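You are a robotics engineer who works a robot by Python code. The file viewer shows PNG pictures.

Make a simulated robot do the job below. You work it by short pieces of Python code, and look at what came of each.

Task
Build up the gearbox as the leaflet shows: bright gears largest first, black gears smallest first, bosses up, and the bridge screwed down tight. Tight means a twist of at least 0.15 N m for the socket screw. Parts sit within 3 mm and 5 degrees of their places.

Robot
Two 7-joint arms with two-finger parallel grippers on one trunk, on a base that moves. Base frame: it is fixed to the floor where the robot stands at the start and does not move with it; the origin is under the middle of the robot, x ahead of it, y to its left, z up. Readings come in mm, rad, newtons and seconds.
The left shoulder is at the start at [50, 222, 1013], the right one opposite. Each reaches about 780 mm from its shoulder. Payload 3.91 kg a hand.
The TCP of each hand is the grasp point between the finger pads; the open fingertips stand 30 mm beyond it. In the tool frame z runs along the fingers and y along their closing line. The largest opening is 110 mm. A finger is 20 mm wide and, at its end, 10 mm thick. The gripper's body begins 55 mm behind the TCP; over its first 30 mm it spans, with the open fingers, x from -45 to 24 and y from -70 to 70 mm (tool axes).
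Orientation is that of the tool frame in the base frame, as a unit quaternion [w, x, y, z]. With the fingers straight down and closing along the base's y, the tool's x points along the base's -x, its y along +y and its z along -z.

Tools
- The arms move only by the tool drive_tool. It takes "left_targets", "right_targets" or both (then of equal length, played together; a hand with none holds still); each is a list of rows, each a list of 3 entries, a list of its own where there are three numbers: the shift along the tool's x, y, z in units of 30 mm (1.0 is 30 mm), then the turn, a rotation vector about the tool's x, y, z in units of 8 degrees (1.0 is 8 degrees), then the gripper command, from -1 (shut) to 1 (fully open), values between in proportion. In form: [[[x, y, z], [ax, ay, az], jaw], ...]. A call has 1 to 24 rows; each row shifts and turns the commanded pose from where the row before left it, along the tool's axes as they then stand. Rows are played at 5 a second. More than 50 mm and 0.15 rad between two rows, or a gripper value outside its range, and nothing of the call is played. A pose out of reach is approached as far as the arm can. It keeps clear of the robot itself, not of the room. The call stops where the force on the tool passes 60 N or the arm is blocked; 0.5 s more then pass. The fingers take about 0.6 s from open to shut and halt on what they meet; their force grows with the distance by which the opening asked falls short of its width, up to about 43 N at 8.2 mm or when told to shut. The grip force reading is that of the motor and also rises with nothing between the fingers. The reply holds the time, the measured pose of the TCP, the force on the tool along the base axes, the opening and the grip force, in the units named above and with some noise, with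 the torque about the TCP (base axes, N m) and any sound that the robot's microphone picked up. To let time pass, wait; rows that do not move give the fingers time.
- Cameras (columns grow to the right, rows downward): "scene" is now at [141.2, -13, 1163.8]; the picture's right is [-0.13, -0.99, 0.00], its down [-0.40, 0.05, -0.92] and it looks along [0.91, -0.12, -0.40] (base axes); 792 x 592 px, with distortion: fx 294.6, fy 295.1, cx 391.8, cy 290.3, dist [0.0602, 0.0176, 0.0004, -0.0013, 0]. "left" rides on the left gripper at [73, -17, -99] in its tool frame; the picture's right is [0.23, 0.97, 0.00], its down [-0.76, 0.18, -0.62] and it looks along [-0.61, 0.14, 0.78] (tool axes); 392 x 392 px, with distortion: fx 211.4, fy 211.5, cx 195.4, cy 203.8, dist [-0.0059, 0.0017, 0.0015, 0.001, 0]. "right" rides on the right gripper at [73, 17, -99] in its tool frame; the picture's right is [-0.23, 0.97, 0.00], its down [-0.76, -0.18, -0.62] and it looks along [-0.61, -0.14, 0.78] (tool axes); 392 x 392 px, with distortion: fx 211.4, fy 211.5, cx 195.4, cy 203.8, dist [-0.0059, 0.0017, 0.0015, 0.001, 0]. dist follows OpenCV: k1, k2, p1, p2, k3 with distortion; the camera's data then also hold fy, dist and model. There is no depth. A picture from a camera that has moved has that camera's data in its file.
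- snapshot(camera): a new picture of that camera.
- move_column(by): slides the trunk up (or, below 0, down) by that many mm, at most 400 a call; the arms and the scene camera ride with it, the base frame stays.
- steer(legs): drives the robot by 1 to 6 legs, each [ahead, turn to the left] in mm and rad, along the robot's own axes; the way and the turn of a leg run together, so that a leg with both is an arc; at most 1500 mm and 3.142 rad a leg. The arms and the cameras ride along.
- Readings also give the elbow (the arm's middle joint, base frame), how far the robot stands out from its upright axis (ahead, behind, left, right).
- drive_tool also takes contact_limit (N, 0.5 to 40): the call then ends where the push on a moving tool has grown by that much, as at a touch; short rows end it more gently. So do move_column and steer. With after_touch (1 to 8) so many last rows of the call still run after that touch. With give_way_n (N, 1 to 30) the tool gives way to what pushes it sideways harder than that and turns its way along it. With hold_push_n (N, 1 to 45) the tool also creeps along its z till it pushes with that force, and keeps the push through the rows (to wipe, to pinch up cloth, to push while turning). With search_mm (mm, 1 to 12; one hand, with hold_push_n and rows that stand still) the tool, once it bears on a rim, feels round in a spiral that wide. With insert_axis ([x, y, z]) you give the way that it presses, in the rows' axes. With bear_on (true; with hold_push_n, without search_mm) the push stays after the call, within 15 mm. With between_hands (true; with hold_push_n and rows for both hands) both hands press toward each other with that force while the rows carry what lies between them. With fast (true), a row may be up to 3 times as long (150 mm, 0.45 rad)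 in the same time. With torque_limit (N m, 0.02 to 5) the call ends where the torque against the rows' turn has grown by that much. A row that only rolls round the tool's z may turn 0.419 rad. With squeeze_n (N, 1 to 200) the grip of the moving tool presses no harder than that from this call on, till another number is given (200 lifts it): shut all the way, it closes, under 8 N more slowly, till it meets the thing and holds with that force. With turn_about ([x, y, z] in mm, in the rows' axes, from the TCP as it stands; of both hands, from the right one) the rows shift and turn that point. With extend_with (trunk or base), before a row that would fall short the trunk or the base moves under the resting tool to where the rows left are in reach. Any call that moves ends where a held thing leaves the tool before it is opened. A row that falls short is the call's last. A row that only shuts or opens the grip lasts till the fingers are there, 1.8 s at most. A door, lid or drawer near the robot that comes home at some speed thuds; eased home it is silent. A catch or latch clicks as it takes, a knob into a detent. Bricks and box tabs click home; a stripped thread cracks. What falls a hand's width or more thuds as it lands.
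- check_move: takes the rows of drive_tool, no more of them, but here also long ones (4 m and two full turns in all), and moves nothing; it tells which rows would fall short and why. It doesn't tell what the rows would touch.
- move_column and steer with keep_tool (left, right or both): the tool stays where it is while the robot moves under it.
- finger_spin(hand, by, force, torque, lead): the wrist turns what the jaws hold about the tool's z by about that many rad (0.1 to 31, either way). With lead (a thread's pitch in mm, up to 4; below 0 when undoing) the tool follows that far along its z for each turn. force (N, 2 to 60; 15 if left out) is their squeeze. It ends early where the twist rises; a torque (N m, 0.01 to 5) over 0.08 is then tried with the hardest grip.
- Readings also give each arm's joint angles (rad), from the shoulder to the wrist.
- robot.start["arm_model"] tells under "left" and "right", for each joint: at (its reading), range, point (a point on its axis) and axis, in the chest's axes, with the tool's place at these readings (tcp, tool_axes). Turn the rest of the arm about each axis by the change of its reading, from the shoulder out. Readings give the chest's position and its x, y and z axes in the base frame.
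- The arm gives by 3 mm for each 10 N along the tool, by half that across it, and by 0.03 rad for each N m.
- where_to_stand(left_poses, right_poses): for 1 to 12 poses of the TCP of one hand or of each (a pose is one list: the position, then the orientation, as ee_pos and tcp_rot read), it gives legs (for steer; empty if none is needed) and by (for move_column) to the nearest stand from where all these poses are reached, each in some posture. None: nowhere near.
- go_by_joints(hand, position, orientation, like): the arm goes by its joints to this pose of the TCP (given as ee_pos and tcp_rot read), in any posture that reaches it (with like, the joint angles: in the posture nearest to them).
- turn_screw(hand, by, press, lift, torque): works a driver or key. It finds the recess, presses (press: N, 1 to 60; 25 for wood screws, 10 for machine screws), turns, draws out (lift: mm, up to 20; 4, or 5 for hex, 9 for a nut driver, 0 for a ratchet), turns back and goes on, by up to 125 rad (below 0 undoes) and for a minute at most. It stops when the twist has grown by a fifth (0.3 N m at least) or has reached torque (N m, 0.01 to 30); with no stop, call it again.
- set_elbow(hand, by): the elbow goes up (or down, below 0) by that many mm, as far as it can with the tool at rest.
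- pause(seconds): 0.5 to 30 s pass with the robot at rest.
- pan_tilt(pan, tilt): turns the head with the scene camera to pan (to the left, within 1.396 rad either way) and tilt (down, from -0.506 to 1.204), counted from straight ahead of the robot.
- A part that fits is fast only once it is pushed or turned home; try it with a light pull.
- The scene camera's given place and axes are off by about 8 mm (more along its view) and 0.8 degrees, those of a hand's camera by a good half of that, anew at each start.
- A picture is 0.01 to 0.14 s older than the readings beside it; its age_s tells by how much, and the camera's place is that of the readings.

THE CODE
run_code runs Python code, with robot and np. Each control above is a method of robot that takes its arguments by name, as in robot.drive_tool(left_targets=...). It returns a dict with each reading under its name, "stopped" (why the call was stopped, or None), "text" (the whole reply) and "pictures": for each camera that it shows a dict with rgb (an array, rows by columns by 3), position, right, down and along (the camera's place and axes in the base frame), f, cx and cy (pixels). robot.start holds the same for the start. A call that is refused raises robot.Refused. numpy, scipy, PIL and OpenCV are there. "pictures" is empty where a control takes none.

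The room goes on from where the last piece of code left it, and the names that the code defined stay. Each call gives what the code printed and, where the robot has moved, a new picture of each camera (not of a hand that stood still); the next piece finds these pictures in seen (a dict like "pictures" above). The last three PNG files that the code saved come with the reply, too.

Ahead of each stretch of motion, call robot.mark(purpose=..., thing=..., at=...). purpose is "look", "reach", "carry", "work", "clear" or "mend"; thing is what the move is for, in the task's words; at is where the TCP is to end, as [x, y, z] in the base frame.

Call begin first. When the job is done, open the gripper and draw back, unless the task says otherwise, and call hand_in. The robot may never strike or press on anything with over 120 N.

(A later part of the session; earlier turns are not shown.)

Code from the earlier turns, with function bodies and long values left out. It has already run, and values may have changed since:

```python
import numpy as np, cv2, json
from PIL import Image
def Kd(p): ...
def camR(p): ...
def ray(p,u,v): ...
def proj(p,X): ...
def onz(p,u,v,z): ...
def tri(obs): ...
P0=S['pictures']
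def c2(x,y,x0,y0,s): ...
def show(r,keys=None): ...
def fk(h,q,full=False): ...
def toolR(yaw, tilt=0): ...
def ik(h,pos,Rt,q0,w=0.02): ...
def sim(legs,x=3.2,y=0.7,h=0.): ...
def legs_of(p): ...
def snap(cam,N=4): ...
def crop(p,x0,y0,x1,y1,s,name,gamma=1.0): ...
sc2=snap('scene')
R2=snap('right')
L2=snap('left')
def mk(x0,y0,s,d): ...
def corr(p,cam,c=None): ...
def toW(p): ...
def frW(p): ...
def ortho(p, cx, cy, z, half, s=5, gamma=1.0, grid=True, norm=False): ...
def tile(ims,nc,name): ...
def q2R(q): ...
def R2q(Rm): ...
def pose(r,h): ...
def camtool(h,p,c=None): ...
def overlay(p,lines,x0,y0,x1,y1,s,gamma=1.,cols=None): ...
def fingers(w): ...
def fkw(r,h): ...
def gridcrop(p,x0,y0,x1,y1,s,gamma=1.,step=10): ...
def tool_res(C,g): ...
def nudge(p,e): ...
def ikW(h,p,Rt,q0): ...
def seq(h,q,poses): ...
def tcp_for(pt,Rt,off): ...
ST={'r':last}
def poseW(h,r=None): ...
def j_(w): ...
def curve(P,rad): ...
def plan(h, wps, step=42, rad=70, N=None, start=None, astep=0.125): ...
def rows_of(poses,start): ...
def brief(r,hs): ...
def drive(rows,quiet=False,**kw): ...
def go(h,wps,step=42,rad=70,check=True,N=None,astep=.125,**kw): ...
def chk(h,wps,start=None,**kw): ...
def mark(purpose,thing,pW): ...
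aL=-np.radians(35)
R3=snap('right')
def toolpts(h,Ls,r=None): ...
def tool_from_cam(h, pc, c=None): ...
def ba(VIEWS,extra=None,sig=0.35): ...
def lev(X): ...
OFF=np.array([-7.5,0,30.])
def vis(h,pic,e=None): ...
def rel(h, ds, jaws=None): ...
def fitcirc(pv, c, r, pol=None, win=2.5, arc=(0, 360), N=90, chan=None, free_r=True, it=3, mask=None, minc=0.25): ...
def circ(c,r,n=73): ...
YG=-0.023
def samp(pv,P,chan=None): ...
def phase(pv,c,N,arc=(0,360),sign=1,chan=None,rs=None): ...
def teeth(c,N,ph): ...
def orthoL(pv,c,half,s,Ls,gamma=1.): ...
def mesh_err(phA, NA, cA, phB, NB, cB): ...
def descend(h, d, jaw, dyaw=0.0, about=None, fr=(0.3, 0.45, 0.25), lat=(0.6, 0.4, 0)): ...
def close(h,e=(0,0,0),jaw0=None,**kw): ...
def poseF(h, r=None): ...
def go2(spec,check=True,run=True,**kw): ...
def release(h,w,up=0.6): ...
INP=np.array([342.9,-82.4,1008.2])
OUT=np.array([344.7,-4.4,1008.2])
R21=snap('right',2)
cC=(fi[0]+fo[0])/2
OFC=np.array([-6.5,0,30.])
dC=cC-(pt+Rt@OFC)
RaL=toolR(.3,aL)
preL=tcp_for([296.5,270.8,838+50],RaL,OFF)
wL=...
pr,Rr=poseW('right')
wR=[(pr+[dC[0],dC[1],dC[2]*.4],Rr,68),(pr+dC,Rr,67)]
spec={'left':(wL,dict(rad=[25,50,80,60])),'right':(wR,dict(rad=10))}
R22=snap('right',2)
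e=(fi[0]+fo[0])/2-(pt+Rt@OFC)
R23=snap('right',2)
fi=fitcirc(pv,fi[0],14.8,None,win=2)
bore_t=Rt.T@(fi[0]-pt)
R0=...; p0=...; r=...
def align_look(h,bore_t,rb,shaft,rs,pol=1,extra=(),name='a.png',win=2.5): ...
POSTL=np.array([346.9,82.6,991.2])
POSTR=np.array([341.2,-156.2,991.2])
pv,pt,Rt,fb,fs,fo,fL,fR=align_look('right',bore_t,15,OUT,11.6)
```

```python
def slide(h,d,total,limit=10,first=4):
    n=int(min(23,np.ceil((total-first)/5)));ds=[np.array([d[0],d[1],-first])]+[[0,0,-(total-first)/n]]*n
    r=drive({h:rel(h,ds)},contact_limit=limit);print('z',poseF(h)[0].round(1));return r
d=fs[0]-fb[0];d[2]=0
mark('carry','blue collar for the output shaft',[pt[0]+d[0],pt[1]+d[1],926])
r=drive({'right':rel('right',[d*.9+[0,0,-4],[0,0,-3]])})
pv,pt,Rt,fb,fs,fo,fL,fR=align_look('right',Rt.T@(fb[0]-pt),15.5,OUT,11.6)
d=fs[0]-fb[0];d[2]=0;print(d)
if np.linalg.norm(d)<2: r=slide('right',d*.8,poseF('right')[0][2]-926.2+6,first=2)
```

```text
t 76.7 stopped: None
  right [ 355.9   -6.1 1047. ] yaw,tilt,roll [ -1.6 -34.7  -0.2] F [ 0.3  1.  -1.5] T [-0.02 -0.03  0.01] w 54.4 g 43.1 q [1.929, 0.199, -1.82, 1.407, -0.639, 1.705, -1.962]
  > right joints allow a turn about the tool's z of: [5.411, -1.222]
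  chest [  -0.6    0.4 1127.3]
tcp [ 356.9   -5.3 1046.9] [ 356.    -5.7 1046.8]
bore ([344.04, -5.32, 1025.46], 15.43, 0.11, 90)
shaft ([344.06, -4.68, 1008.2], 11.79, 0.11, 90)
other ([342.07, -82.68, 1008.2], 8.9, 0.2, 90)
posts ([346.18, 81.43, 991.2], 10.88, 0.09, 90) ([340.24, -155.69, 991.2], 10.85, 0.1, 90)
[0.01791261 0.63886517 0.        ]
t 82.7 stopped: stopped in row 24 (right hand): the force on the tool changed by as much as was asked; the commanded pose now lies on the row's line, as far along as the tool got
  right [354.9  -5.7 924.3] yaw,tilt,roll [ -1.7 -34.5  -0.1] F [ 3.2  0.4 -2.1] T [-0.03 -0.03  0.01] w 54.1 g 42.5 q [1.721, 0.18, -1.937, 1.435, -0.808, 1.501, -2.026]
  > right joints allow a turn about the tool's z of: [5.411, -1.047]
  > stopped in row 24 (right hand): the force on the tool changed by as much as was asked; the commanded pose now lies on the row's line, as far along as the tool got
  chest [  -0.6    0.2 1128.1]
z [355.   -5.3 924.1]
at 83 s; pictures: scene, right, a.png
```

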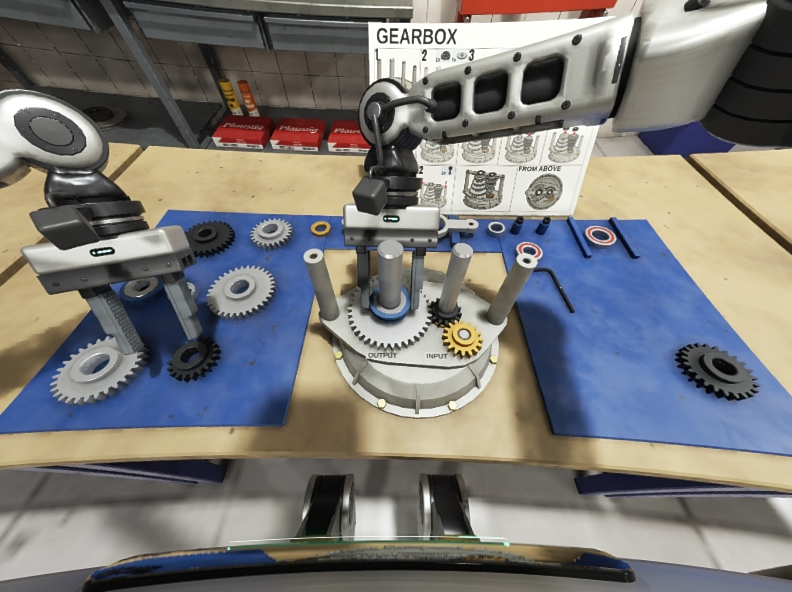

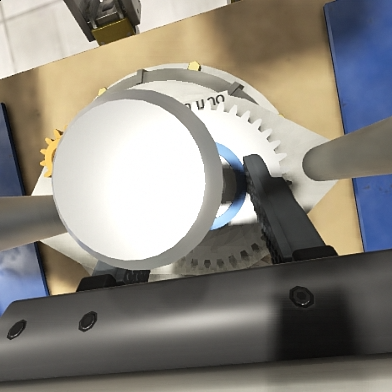

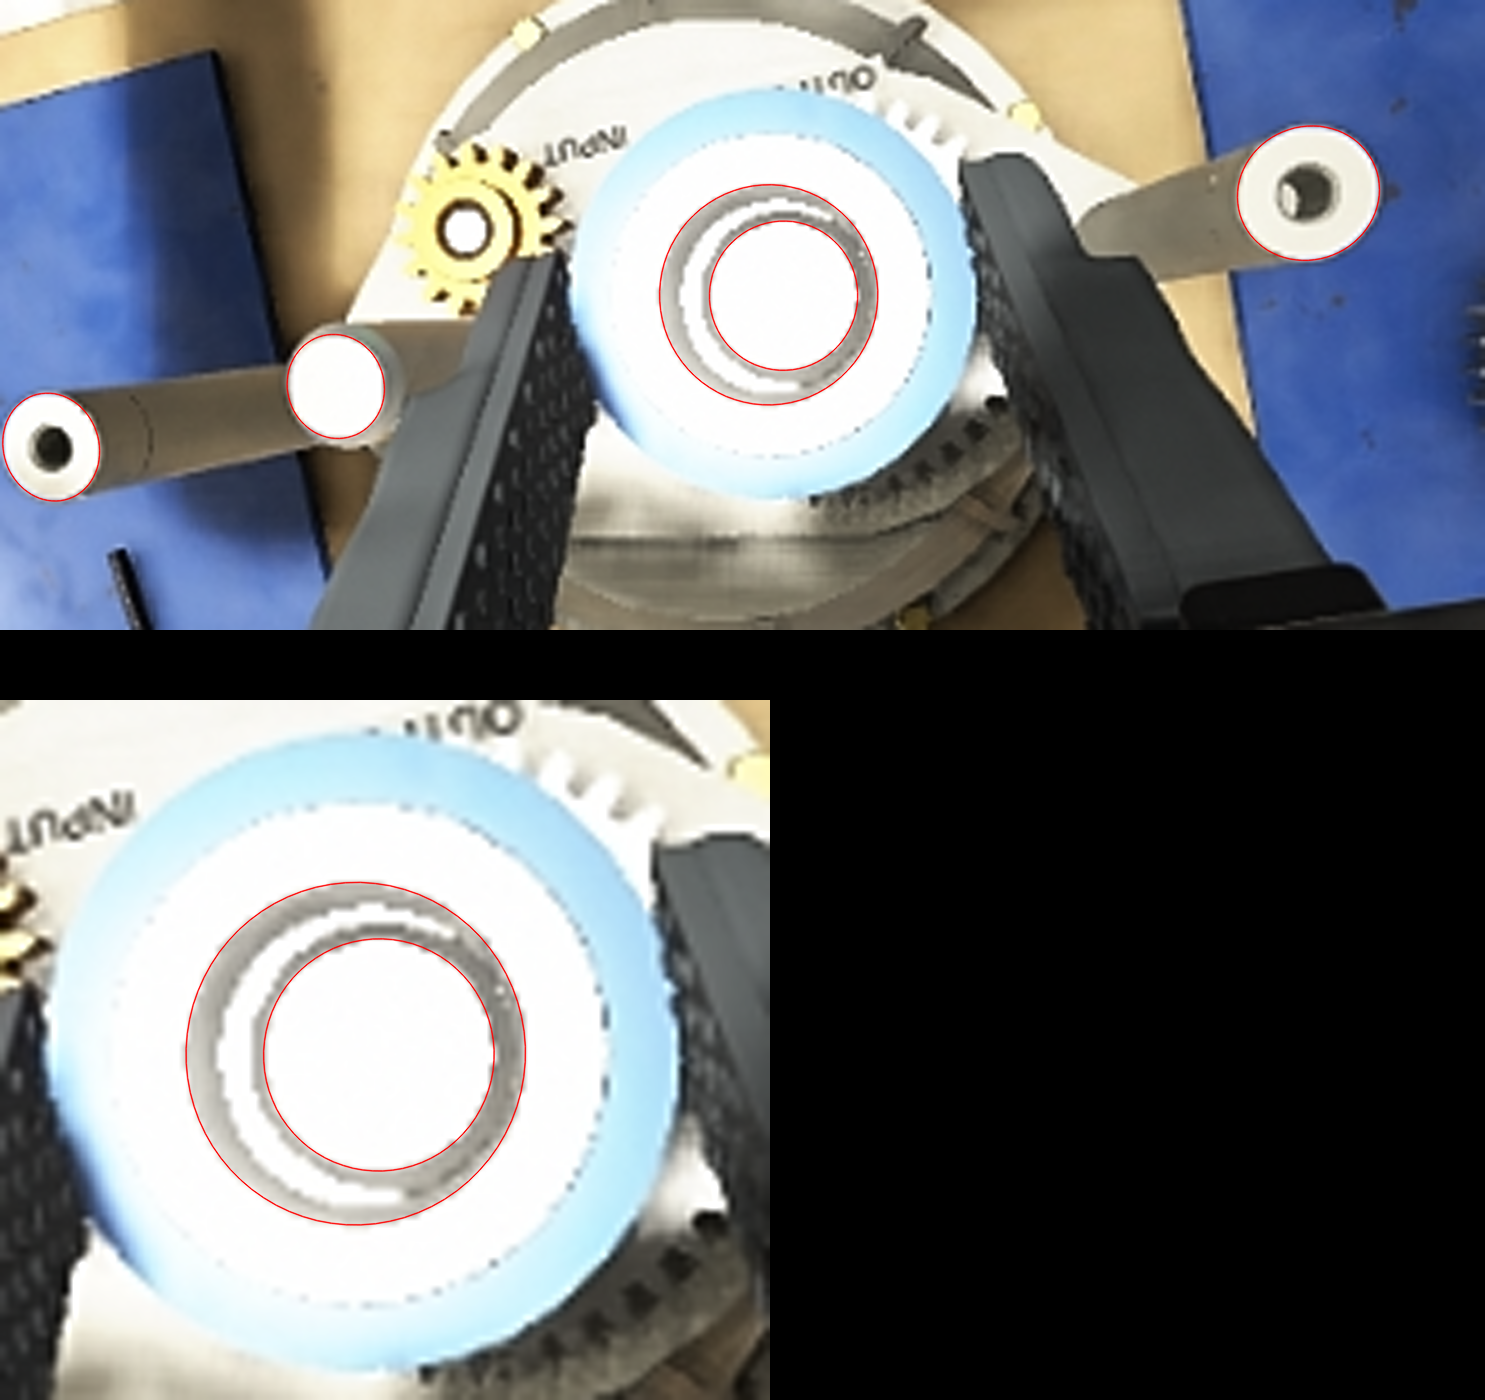

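```python
s2=corr(sc2,'scene');r2=corr(R2,'right');l2=corr(L2,'left')
BL=toW(tri([(s2,*c2(36,1092,365,15,5.5)),(r2,*c2(1017,764,50,0,4.4)),(l2,*c2(566,752,0,0,4))])[0]);BR=toW(tri([(s2,*c2(1140,1105,365,15,5.5)),(r2,*c2(477,858,50,0,4.4))])[0]);print(BL,BR)
s0=corr(P0['scene'],'scene')
for a,b in((c2(20,56,365,15,5.5),c2(145,57,325,185,7)),(c2(1478,16,365,15,5.5),c2(1114,85,325,185,7))):
    Xt,e=tri([(s2,*a),(s0,*b)]);print('top',toW(Xt),e)
tile([ortho(s2,560,-60,z,80,4.7,.8) for z in(830,846)]+[ortho(r2,560,-60,z,80,4.7,.8) for z in(830,846)],2,'a.png')
qR=np.array(ST['r']['right_joint angles'])
seq('right',qR,[('pre',[562,-215,915],toolR(-.8)),('pick',[570,-215,858],toolR(-.8)),('hov',[343,-82,1060],toolR(-.3)),('low',[343,-82,956],toolR(-.3))])
```

```text
[633.7647722   36.72930994 820.78885106] [ 624.6795149  -387.80489156  819.89957258]
top [ 770.81967055   32.15544921 1085.80179343] [array([ 0. , -0.2]), array([-0. ,  0.1])]
top [ 763.6862561  -385.0794199  1084.87856601] [array([ 0.5, -0.7]), array([-0.1,  0.3])]
pre [ 1.84  0.47 -2.18  1.15 -1.14  1.25 -1.8 ] err 0.0 elbow [ 317. -341. 1189.] wrist [ 562. -215. 1105.]
pick [ 1.71  0.42 -2.19  1.05 -1.15  1.16 -1.83] err 0.0 elbow [ 327. -329. 1155.] wrist [ 570. -215. 1048.]
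hov [ 2.28  0.52 -1.91  2.01 -1.    1.37 -1.51] err 0.0 elbow [ 258. -354. 1297.] wrist [ 343.  -82. 1250.]
low [ 2.1   0.48 -2.07  2.1  -1.26  1.15 -1.4 ] err 0.0 elbow [ 290. -343. 1257.] wrist [ 343.  -82. 1146.]
at 83 s; pictures: a.png
```

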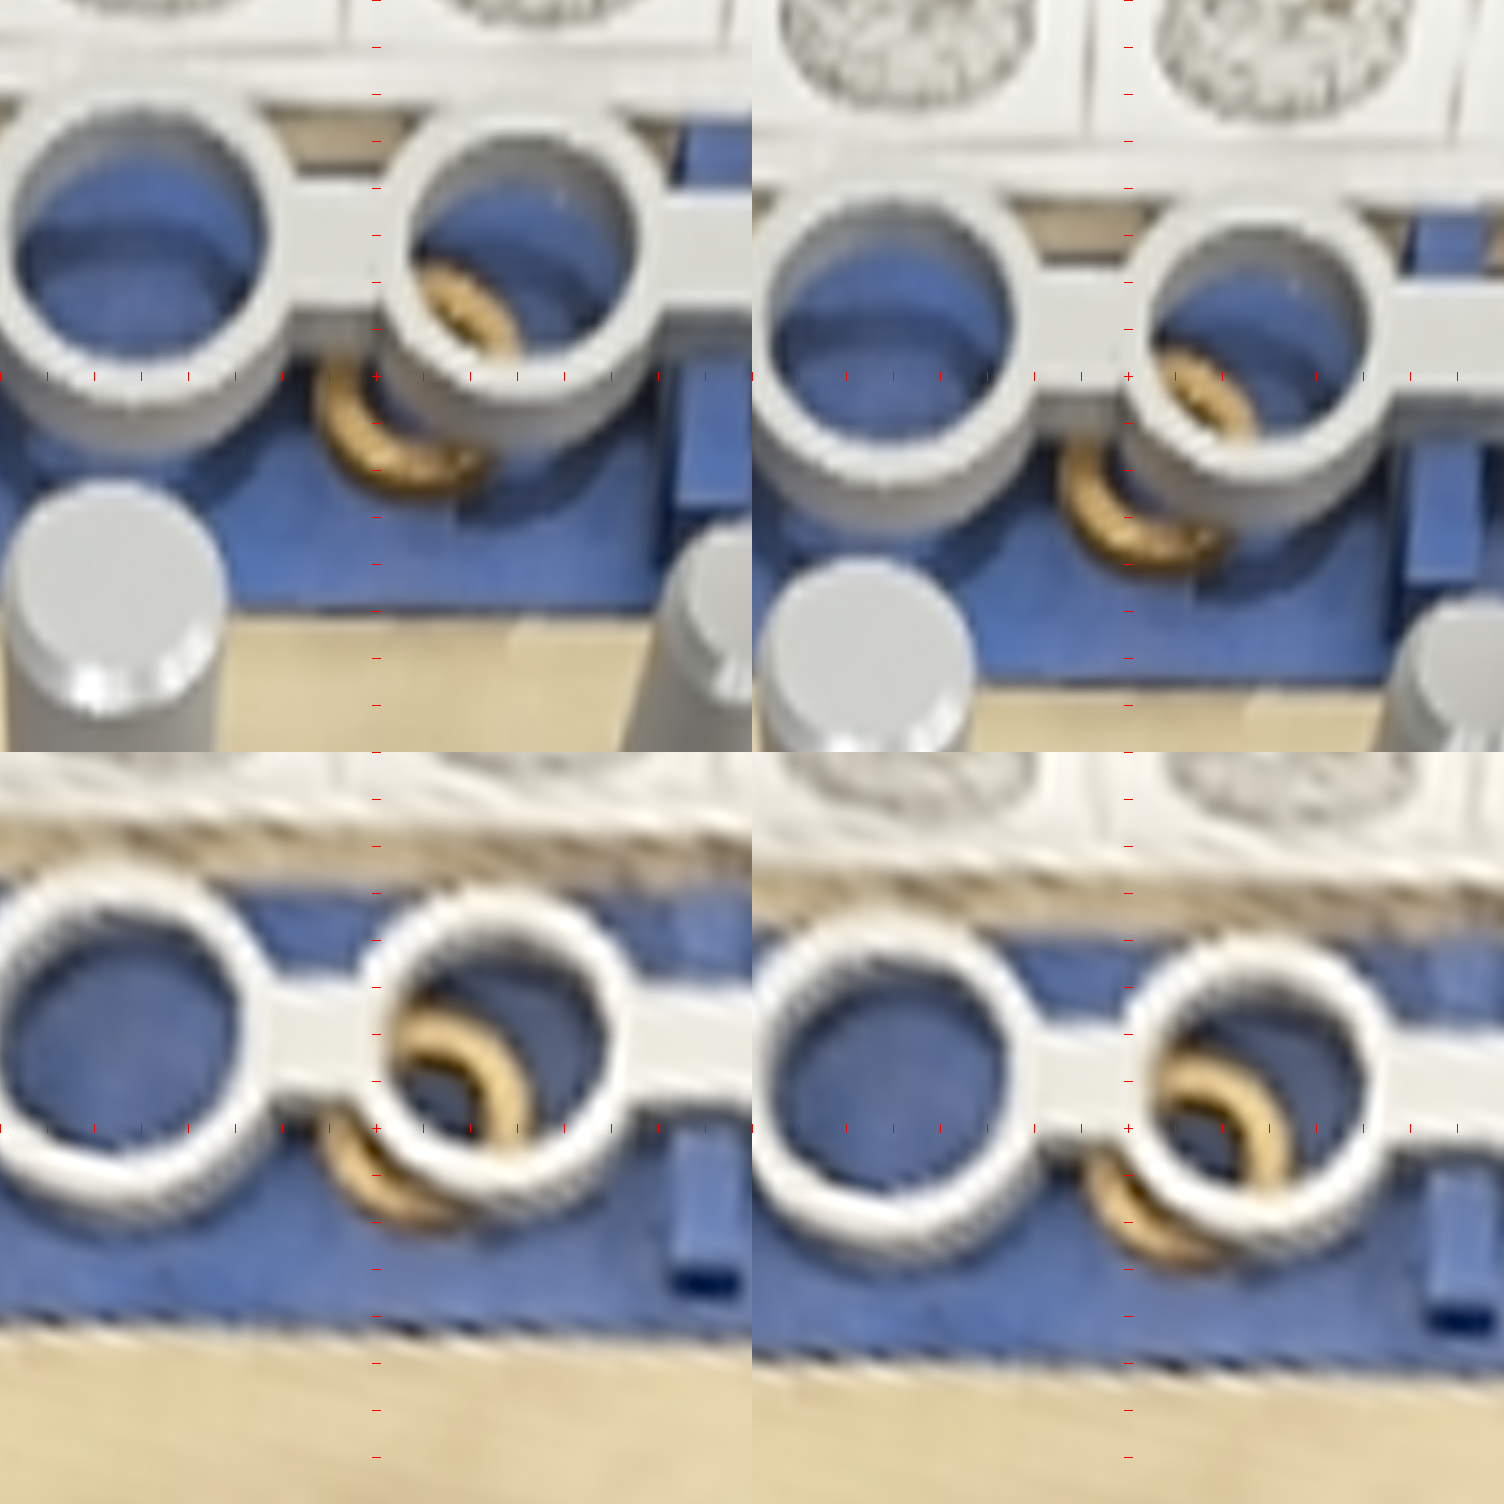

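```python
p0,R0=poseW('right');RaS=toolR(-1.5,aL);preS=tcp_for([569.9,-215.1,828+50],RaS,OFC)
wR=[(p0+[45,0,80],None,66),([450,-70,1040],toolR(-.5,aL),56),(preS+[-15,15,70],RaS,46),(preS,RaS,46)]
seq('right',qR,[('pre',preS,RaS),('pick',preS-[0,0,50],RaS)])
chk('right',wR+[(preS-[0,0,50],RaS,44)],rad=30)
mark('clear','blue collar for the output shaft',p0+[45,0,80])
r=release('right',65)
mark('reach','small spacer for the input shaft',preS)
r=go('right',wR,rad=[50,70,50],astep=.135)
```

```text
pre [ 1.62  0.62 -1.99  0.9  -0.65  1.26 -1.6 ] err 0.0 elbow [ 303. -381. 1134.] wrist [ 578. -336. 1062.]
pick [ 1.52  0.58 -1.98  0.82 -0.64  1.21 -1.68] err 0.0 elbow [ 308. -371. 1106.] wrist [ 578. -336. 1012.]
18 every row is in reach
t 83.5 stopped: None
  right [353.   -5.8 925.8] yaw,tilt,roll [ -1.6 -35.   -0.1] F [-0.2  0.9  0.1] T [ 0.02  0.02 -0.01] w 64.4 g 0.1 q [1.719, 0.182, -1.936, 1.436, -0.801, 1.506, -2.025]
  > right joints allow a turn about the tool's z of: [5.411, -1.047]
  chest [  -0.8    0.2 1128.2]
t 87.0 stopped: None
  right [ 571.2 -225.2  908.5] yaw,tilt,roll [-85.7 -35.2   0.3] F [0.3 0.6 0.5] T [-0.    0.01  0.  ] w 45.4 g 0.0 q [1.628, 0.62, -1.998, 0.902, -0.642, 1.253, -1.607]
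  > right joints allow a turn about the tool's z of: [4.712, -1.396]
  chest [   0.2   -1.2 1129.5]
at 87 s; pictures: scene, right
```

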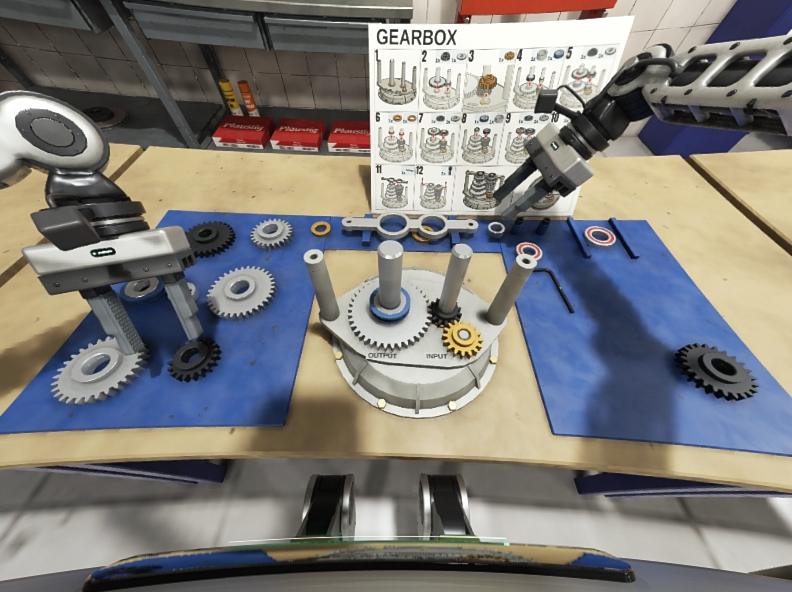

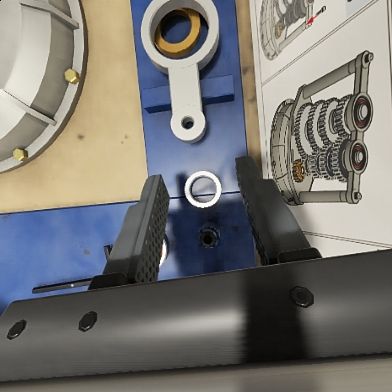

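```python
R24=snap('right');pv,pt,Rt=vis('right',R24);PV24=pv
fi=fitcirc(pv,toW(onz(pv,203,189,835.5)),12,1,win=2);fo=fitcirc(pv,fi[0],16,-1,win=2);print(fi,fo,pt,poseF('right')[0])
a=crop(R24,250,40,392,215,5.5,None);a=np.ascontiguousarray(np.rot90(a,1))
tile([a,crop(R24,130,0,260,260,3.6,None,.8)],2,'a.png')
tile([ortho(pv,565,-90,z,75,5,.8) for z in(829,846)]+[ortho(pv,570,-253,z,25,15,.5) for z in(846,854)],2,'b.png')
```

```text
(array([ 567.69522998, -214.02123806,  835.5       ]), np.float64(11.80147210177784), 0.1817942033528217, 90) (array([ 567.27750862, -213.9013921 ,  835.5       ]), np.float64(16.168379958897088), 0.10101830493633912, 90) [ 572.13676694 -224.88861686  908.75458812] [ 571.18463265 -226.27469833  907.88697551]
at 87 s; pictures: a.png, b.png
```

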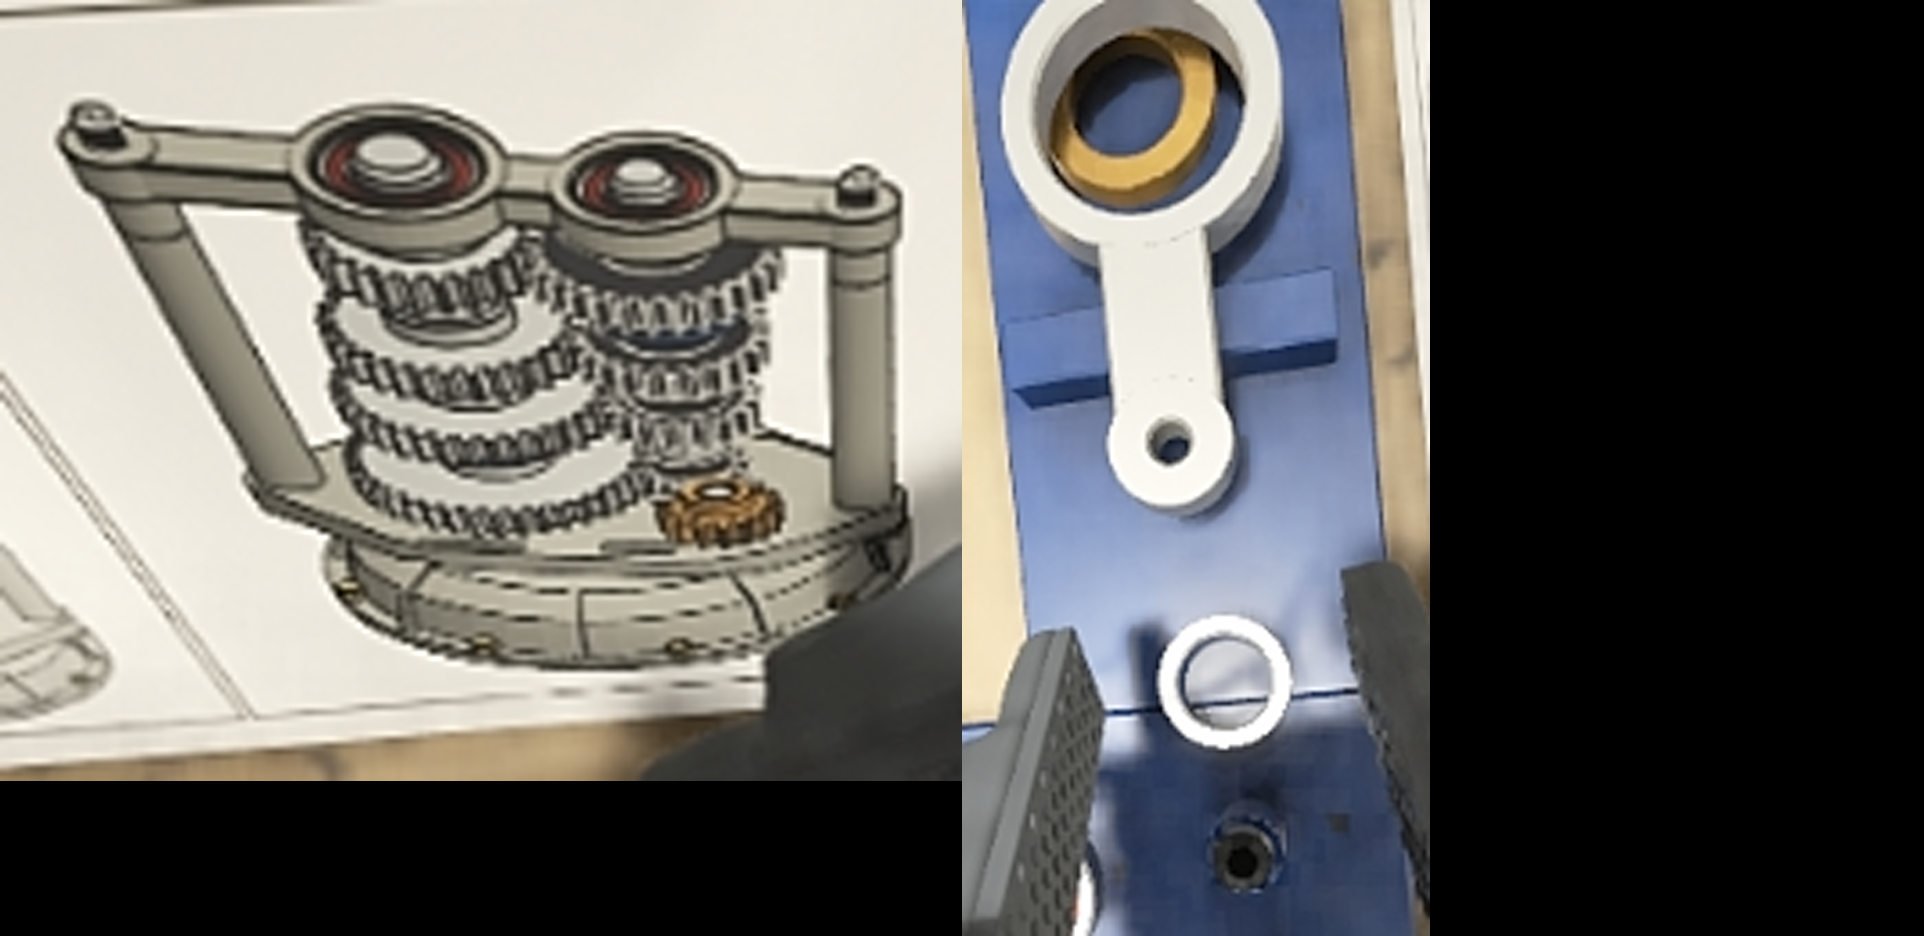

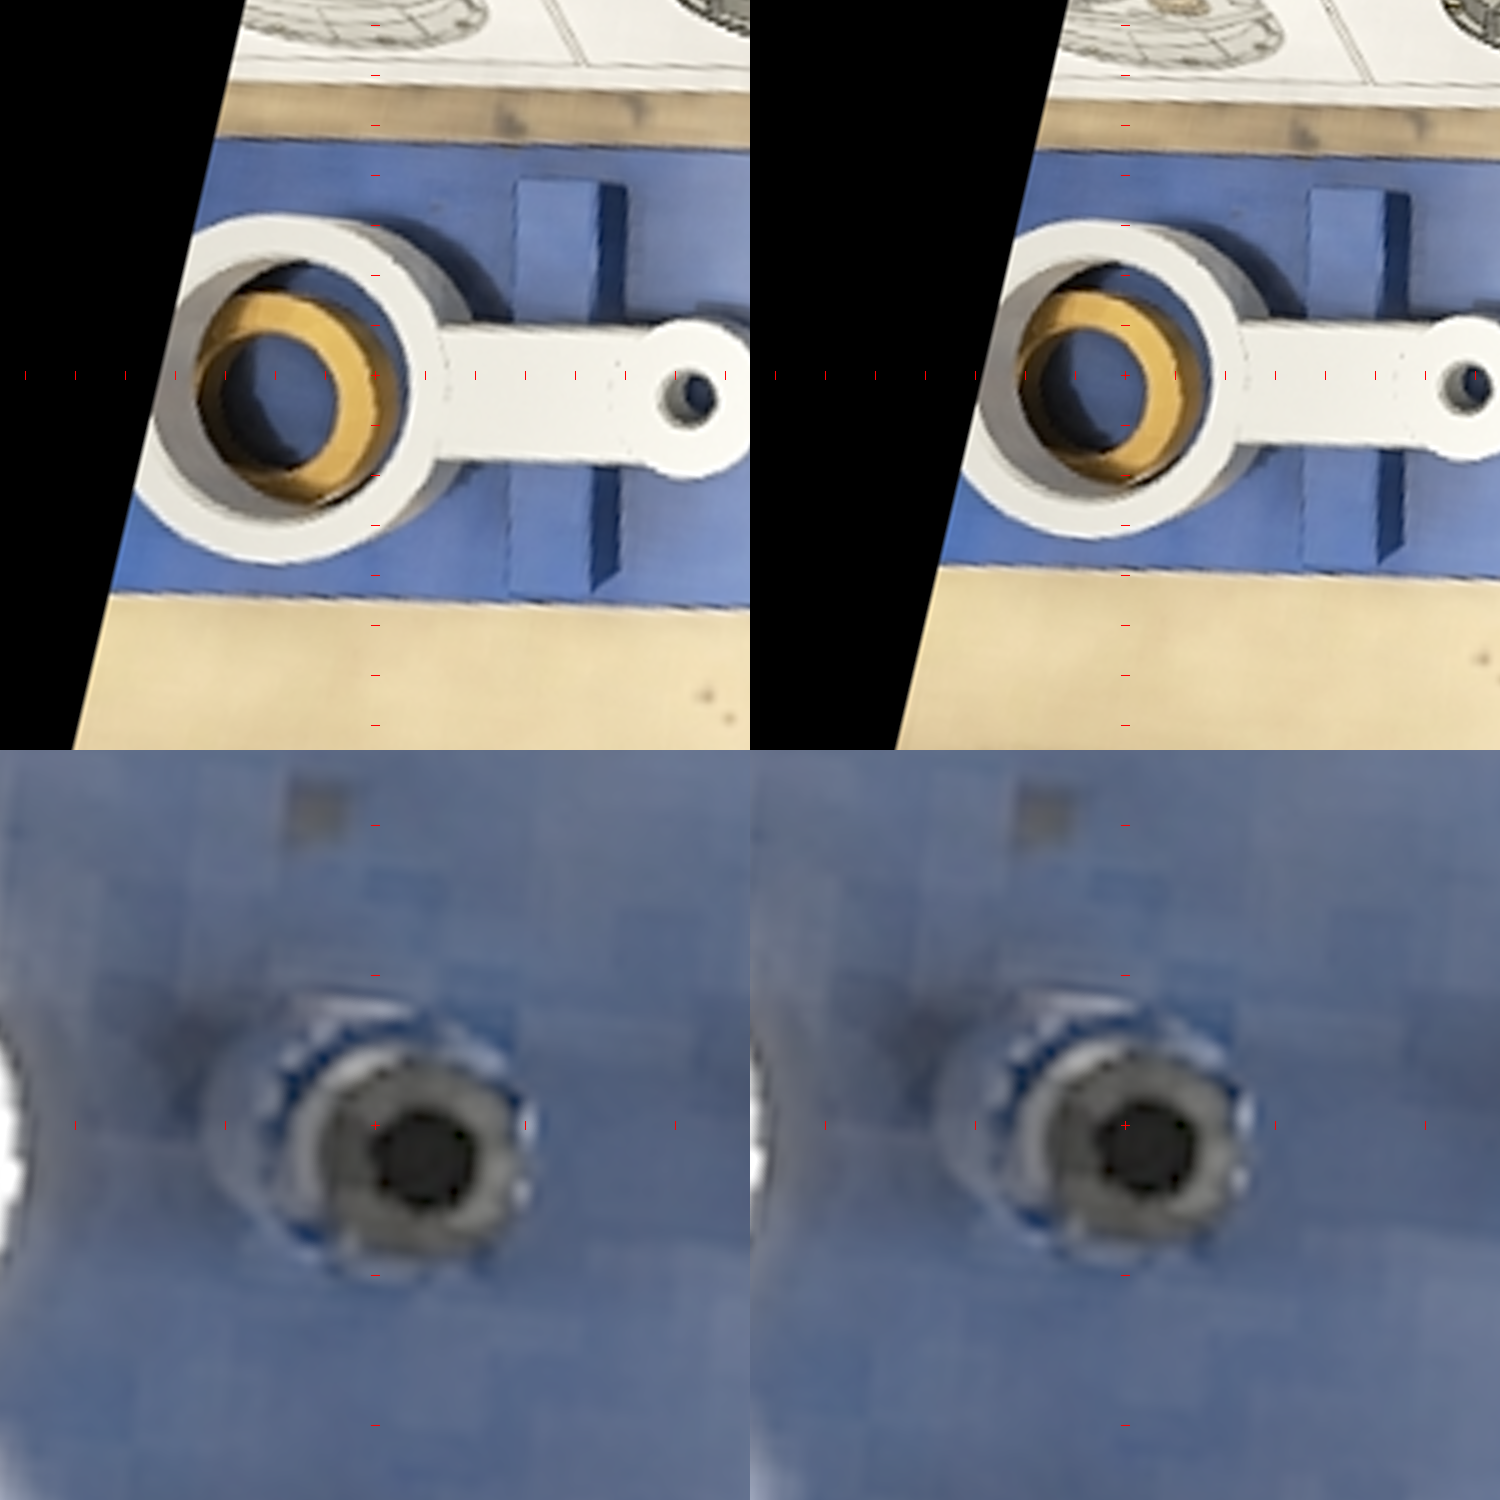

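```python
def ring_fit(pv,c,ri,ro,win=2.5,chan=None,poli=1,polo=-1):
    fi=fitcirc(pv,c,ri,poli,win=win,chan=chan);fo=fitcirc(pv,fi[0],ro,polo,win=2,chan=chan)
    print(' inner',fi[0].round(2),round(fi[1],2),round(fi[2],2),fi[3],' outer',fo[0].round(2),round(fo[1],2),round(fo[2],2),fo[3]);return fi,fo
d=fo[0]-(pt+Rt@OFC);d[2]=857.8-poseF('right')[0][2];print(d)
mark('reach','small spacer for the input shaft',pt+d)
r=descend('right',d,43)
P=snap('right',2);pv,pt,Rt=vis('right',P);fi,fo=ring_fit(pv,fo[0],11.8,16.2,win=3)
e=fo[0]-(pt+Rt@OFC);e[2]=857.3-poseF('right')[0][2];print(e)
assert np.linalg.norm(e)<3.5 and fo[2]<.3
r=close('right',e)
P=snap('right',2);pv,pt,Rt=vis('right',P);fi,fo=ring_fit(pv,fo[0],11.8,16.2);bore_t=Rt.T@(fi[0]-pt);ZPICK=poseF('right')[0][2];print(bore_t,ZPICK)
assert 28<r['right_gripper_width']<34
Rb=toolR(YG,aL);hov=tcp_for(INP+[0,0,12+11],Rb,bore_t);p0,R0=poseW('right')
mark('carry','small spacer for the input shaft',hov)
r=go('right',[(p0+[-5,0,75],None,None),([470,-170,1070],toolR(-.75,aL),None),(hov+[20,-10,16],toolR(YG-.08,aL),None),(hov,Rb,None)],step=42,rad=[50,70,20],astep=.135)
pv,pt,Rt,fb,fs,fo,fL,fR=align_look('right',bore_t,11.8,INP,8.7)
```

```text
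[ -4.12508144  -0.84556848 -50.08697551]
t 88.1 stopped: None
  right [ 567.  -225.6  857.8] yaw,tilt,roll [-85.6 -35.    0.3] F [0.5 0.1 0.4] T [0.04 0.   0.01] w 42.7 g 0.1 q [1.522, 0.602, -1.981, 0.862, -0.651, 1.194, -1.667]
  > right joints allow a turn about the tool's z of: [4.887, -1.396]
  chest [   0.1   -1.2 1129.5]
 inner [ 566.33 -214.53  835.5 ] 12.2 0.12 90  outer [ 566.16 -214.85  835.5 ] 16.2 0.1 90
[ 0.10161984 -0.7727236  -0.62988995]
t 89.0 stopped: None
  right [ 567.8 -227.8  858. ] yaw,tilt,roll [-85.6 -35.    0.4] F [ 0.3 -0.4  2.3] T [-0.02  0.02  0.01] w 30.1 g 43.1 q [1.517, 0.599, -1.979, 0.848, -0.651, 1.201, -1.676]
  > right joints allow a turn about the tool's z of: [4.887, -1.396]
  chest [   0.    -1.2 1129.5]
 inner [ 567.71 -216.33  835.5 ] 12.4 0.11 90  outer [ 567.65 -216.57  835.5 ] 16.2 0.1 90
[-3.10383709 -0.2686189  25.93340053] 857.4090331435572
t 92.3 stopped: None
  right [ 356.5  -83.3 1051.4] yaw,tilt,roll [ -1.4 -35.2  -0.2] F [ 0.5  0.4 -0.3] T [-0.04  0.03  0.  ] w 30.1 g 43.0 q [1.955, 0.426, -1.843, 1.559, -0.674, 1.761, -2.023]
  > right joints allow a turn about the tool's z of: [5.411, -1.222]
  chest [   0.2    0.9 1129.1]
tcp [ 355.8  -82.4 1051. ] [ 356.4  -82.8 1051.9]
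bore ([343.48, -82.49, 1028.02], 12.36, 0.1, 90)
shaft ([341.63, -82.44, 1008.2], 8.7, 0.1, 89)
other ([343.59, -5.02, 1008.2], 11.4, 0.0, 90)
posts ([349.24, 82.0, 991.2], 10.76, 0.3, 41) ([339.79, -155.17, 991.2], 10.91, 0.09, 90)
at 92 s; pictures: scene, right, a.png
```

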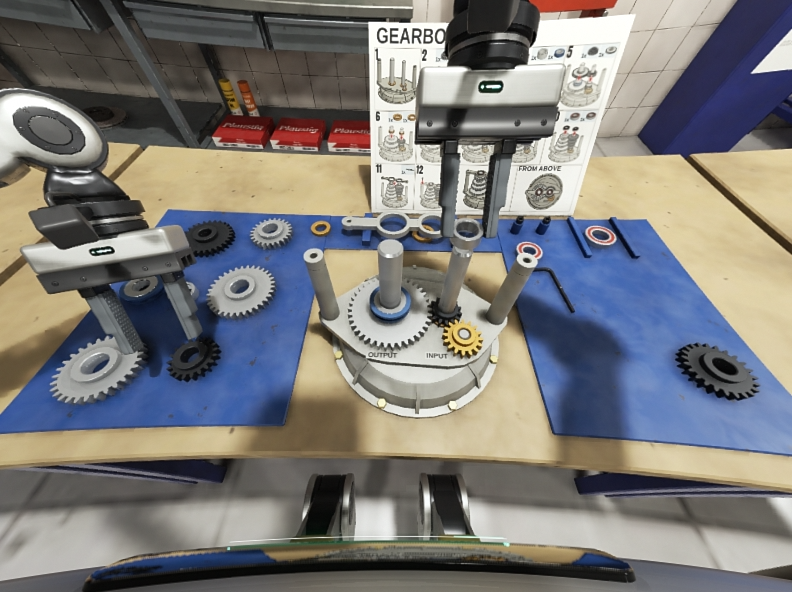

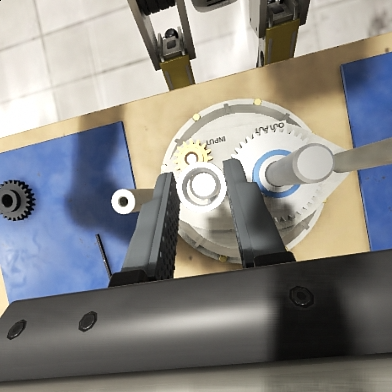

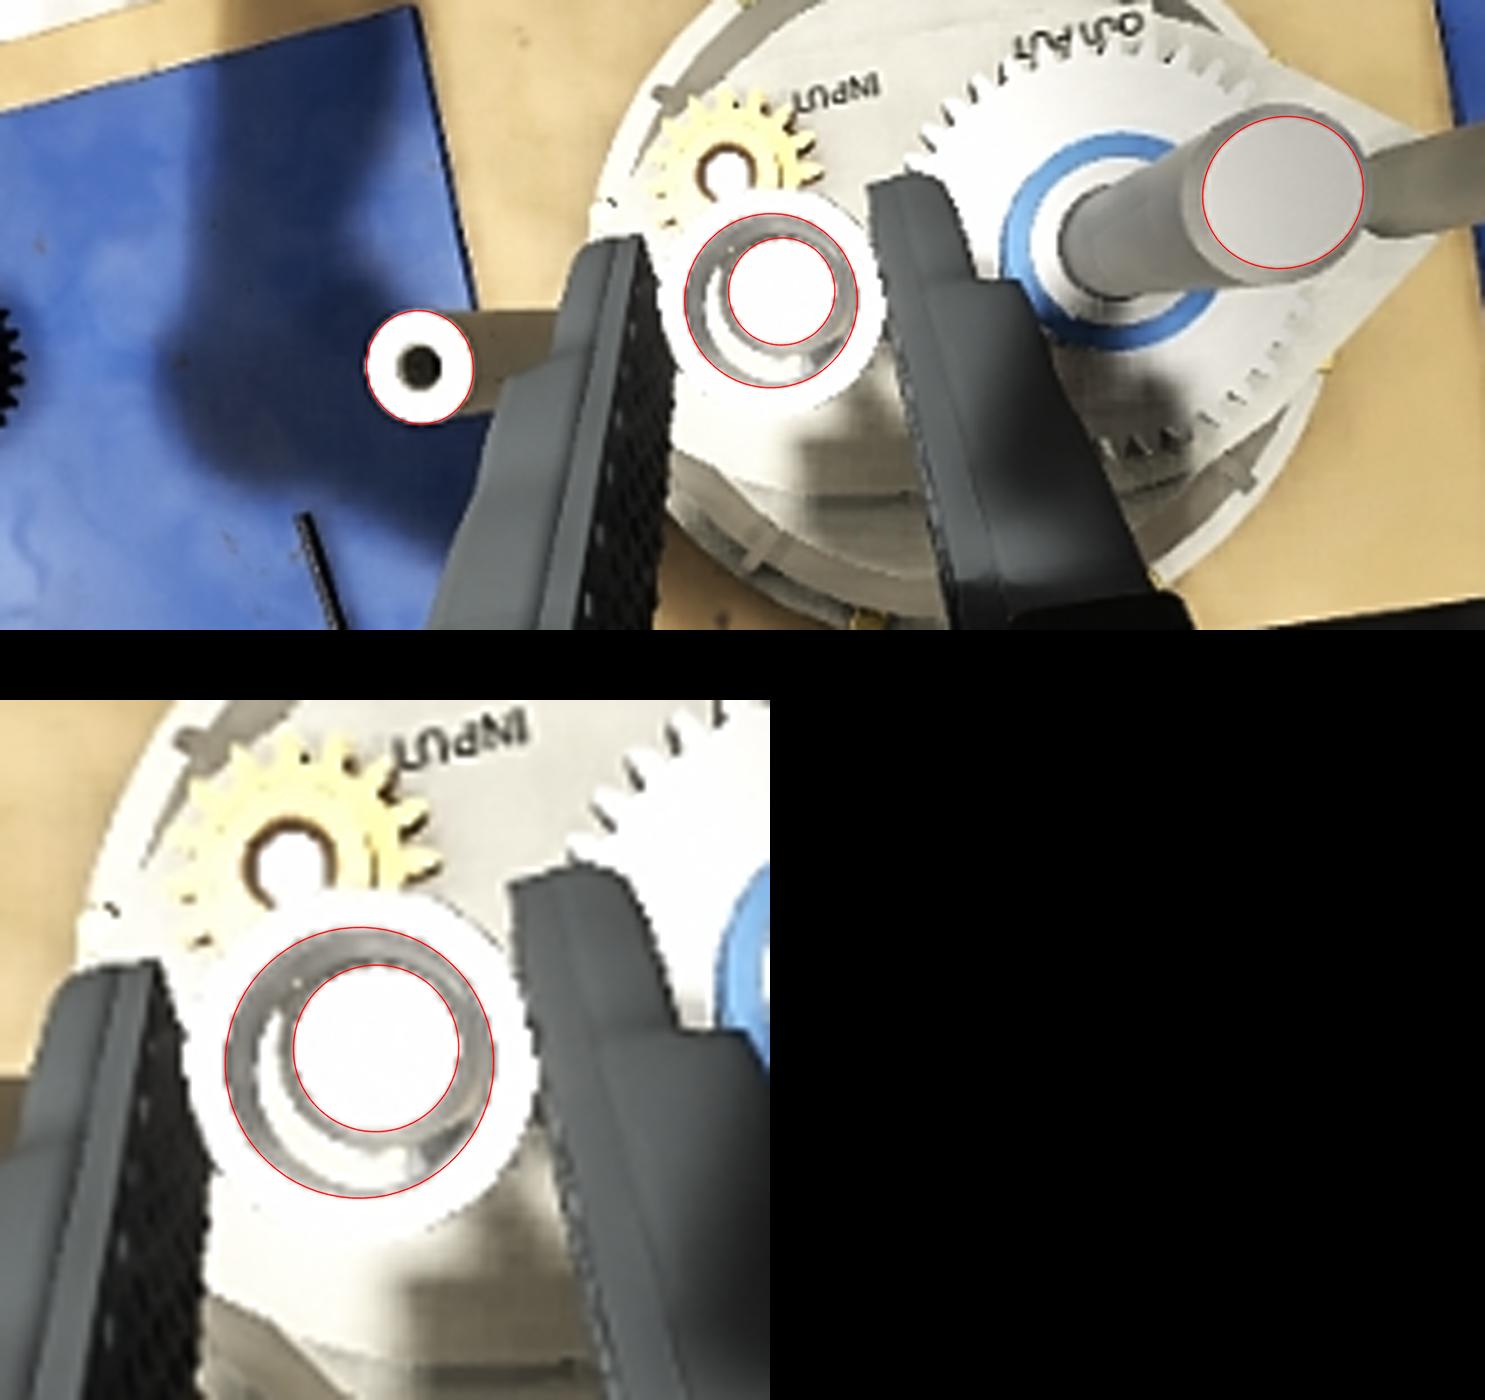

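```python
d=fs[0]-fb[0];d[2]=0
mark('carry','small spacer for the input shaft',[pt[0]+d[0],pt[1]+d[1],925])
r=slide('right',d*.8,poseF('right')[0][2]-(ZPICK+67.5)+6,first=3)
print('rise over pick',poseF('right')[0][2]-ZPICK)
```

```text
t 98.3 stopped: stopped in row 24 (right hand): the force on the tool changed by as much as was asked; the commanded pose now lies on the row's line, as far along as the tool got
  right [354.3 -83.2 927.2] yaw,tilt,roll [ -1.3 -35.7  -0.3] F [-3.1 -2.3  1.4] T [-0.05  0.14  0.05] w 30.0 g 43.0 q [1.742, 0.407, -1.957, 1.585, -0.853, 1.552, -2.096]
  > right joints allow a turn about the tool's z of: [5.411, -1.047]
  > stopped in row 24 (right hand): the force on the tool changed by as much as was asked; the commanded pose now lies on the row's line, as far along as the tool got
  chest [  -0.4   -0.3 1126.3]
z [354.  -83.1 926.5]
rise over pick 69.13948950478482
at 98 s; pictures: scene, right
```

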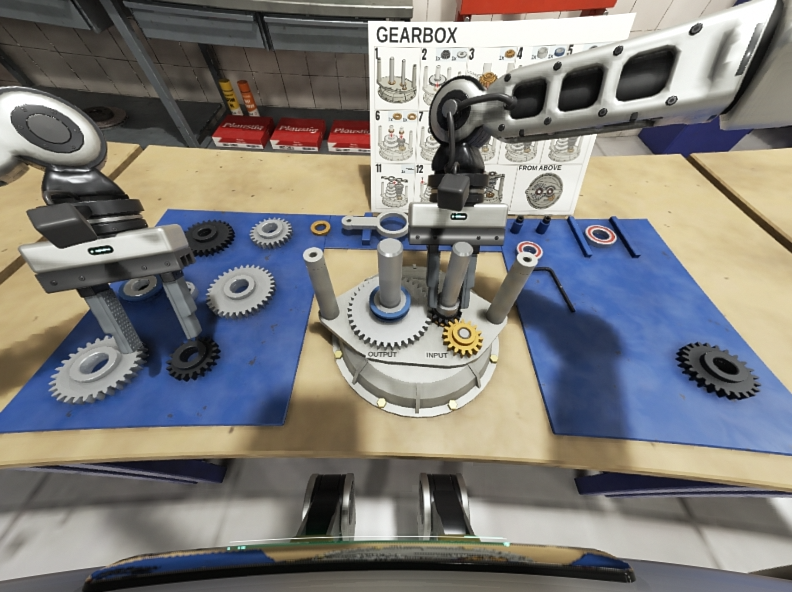

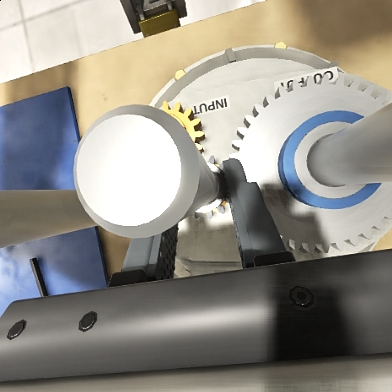

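```python
s2=corr(sc2,'scene')
print('key',[toW(onz(s2,*c2(a,b,470,200,4.6),827)).round(0) for a,b in((468,520),(365,325))],toW(onz(corr(R3,'right'),*c2(1447,368,0,0,4),827)).round(0))
print('rails',[toW(onz(s2,*c2(a,b,470,200,4.6),835)).round(0) for a,b in((540,257),(458,88),(757,257),(652,90))],'mat right',toW(onz(s2,*c2(1400,838,470,200,4.6),823)).round(0))
p0,R0=poseW('right');YB=np.radians(-91.1);RaG=toolR(YB);preG=np.array([569,-47,915.])
wR=[(p0+[45,0,80],None,42),([470,-70,1040],toolR(-.6,-.4),44),(preG+[-10,0,70],RaG,44),(preG,RaG,44)]
qR=np.array(ST['r']['right_joint angles'])
seq('right',qR,[('pre',preG,RaG),('pick',preG-[0,0,50],RaG),('down',[405,-420,853],RaG)])
chk('right',wR+[(preG-[0,0,50],RaG,44),(preG+[0,0,20],RaG,44),([480,-300,940],RaG,44),([405,-420,853],RaG,44)],rad=30)
mark('clear','small spacer for the input shaft',p0+[45,0,80])
r=release('right',40)
mark('reach','bridge, which covers the output washer',preG)
r=go('right',wR,rad=[50,60,50],astep=.135)
```

```text
key [array([ 378., -298.,  827.]), array([ 468., -291.,  827.])] [ 467. -257.  827.]
rails [array([ 496., -362.,  835.]), array([ 596., -366.,  835.]), array([ 495., -441.,  835.]), array([ 593., -444.,  835.])] mat right [ 279. -508.  823.]
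pre [ 1.79  0.02 -2.2   0.87 -0.98  1.27 -0.86] err 0.0 elbow [ 344. -211. 1180.] wrist [ 569.  -47. 1105.]
pick [ 1.69 -0.01 -2.23  0.82 -1.01  1.2  -0.87] err 0.0 elbow [ 347. -205. 1150.] wrist [ 569.  -47. 1055.]
down [ 2.04  1.24 -2.44  1.71 -1.47  1.13 -1.17] err 0.0 elbow [ 155. -499. 1164.] wrist [ 405. -420. 1043.]
24 every row is in reach
t 99.5 stopped: None
  right [355.  -82.  928.1] yaw,tilt,roll [ -1.3 -35.2  -0.1] F [-0.5  0.4  0.7] T [ 0.02  0.02 -0.01] w 39.9 g 0.0 q [1.745, 0.407, -1.955, 1.583, -0.857, 1.55, -2.094]
  > right joints allow a turn about the tool's z of: [5.411, -1.047]
  chest [  -0.1   -0.  1126.4]
t 103.6 stopped: None
  right [569.3 -48.5 912.6] yaw,tilt,roll [-91.4  -0.    0. ] F [0.8 0.8 0.9] T [ 0.01 -0.04  0.01] w 42.8 g 0.0 q [1.789, 0.024, -2.192, 0.874, -0.986, 1.271, -0.857]
  > right joints allow a turn about the tool's z of: [4.014, -2.094]
  chest [  -1.1   -1.1 1123.7]
at 104 s; pictures: scene, right
```

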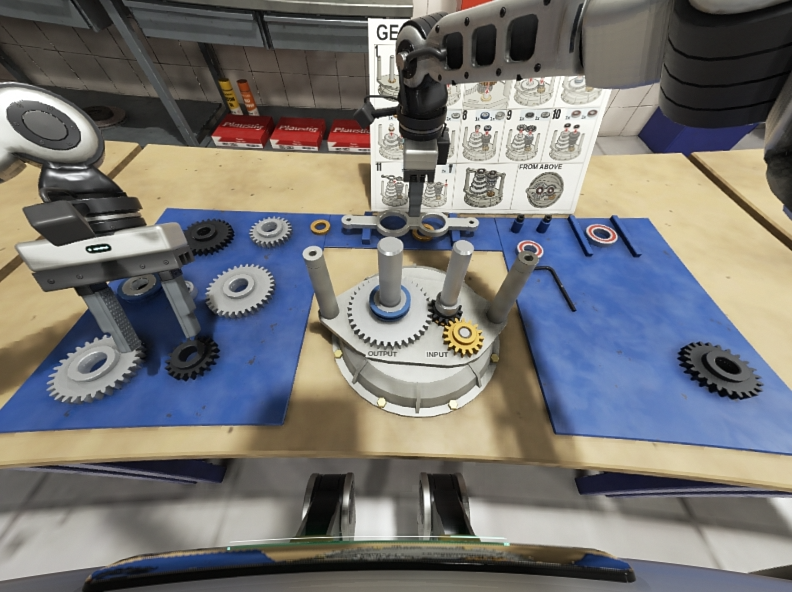

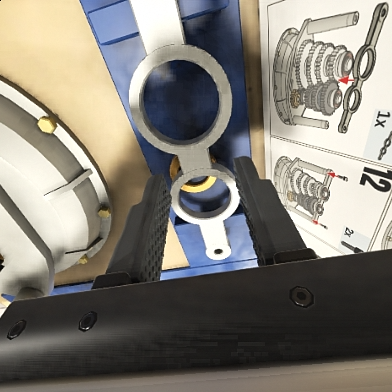

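```python
R25=snap('right');pv,pt,Rt=vis('right',R25);print(pt,poseF('right')[0])
for z in(846,848):
    cA=toW(onz(pv,179,105,z));cBb=toW(onz(pv,204,197,z))
    fA=fitcirc(pv,cA,27,None,win=3,chan=[1,0,-.7]);fAo=fitcirc(pv,fA[0],33,-1,win=2,chan=[1,0,-.7],arc=[(-60,60),(120,240)]);fB=fitcirc(pv,cBb,23.5,1,win=3);fBo=fitcirc(pv,fB[0],30,-1,win=2,arc=[(-60,60),(120,240)])
    fh=fitcirc(pv,toW(onz(pv,217.5,252,z)),4.5,1,win=2);print(z,fA,fAo,fB,fBo,fh,sep='\n ')
im=orthoL(pv,np.array([570,-60,847.]),115,6.5,[circ([*f[0][:2],847],f[1]) for f in(fA,fAo,fB,fBo,fh)])
Image.fromarray(im[400:1100]).save('a.png')
```

```text
[570.3988509  -49.29578355 912.89958942] [568.65807293 -49.17078596 912.68940963]
846
 (array([565.70313674, -12.56603562, 846.        ]), np.float64(27.500267773898027), 0.29429817928253676, 90)
 (array([566.50841956, -12.58301167, 846.        ]), np.float64(34.97810447449784), 0.09649695739393493, 60)
 (array([564.50333557, -92.71078077, 846.        ]), np.float64(24.080750421936912), 0.19804778300111536, 85)
 (array([564.38271738, -93.71560529, 846.        ]), np.float64(32.04524302488793), 0.15549734313945862, 58)
 (array([ 562.45808436, -168.95221237,  846.        ]), np.float64(4.539428191398473), 0.18916687971539892, 90)
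848
 (array([565.98354814, -12.11535155, 848.        ]), np.float64(27.16093199504248), 0.32472129169906516, 90)
 (array([566.75763417, -12.14239097, 848.        ]), np.float64(34.52725211735723), 0.09774074066064742, 60)
 (array([564.77657121, -91.22881545, 848.        ]), np.float64(23.763434421812782), 0.19804443448978049, 85)
 (array([564.64298394, -92.24311423, 848.        ]), np.float64(31.61474602267986), 0.15586459655952822, 57)
 (array([ 562.75776407, -166.48428557,  848.        ]), np.float64(4.485346758178966), 0.1850979101001653, 90)
at 104 s; pictures: a.png
```

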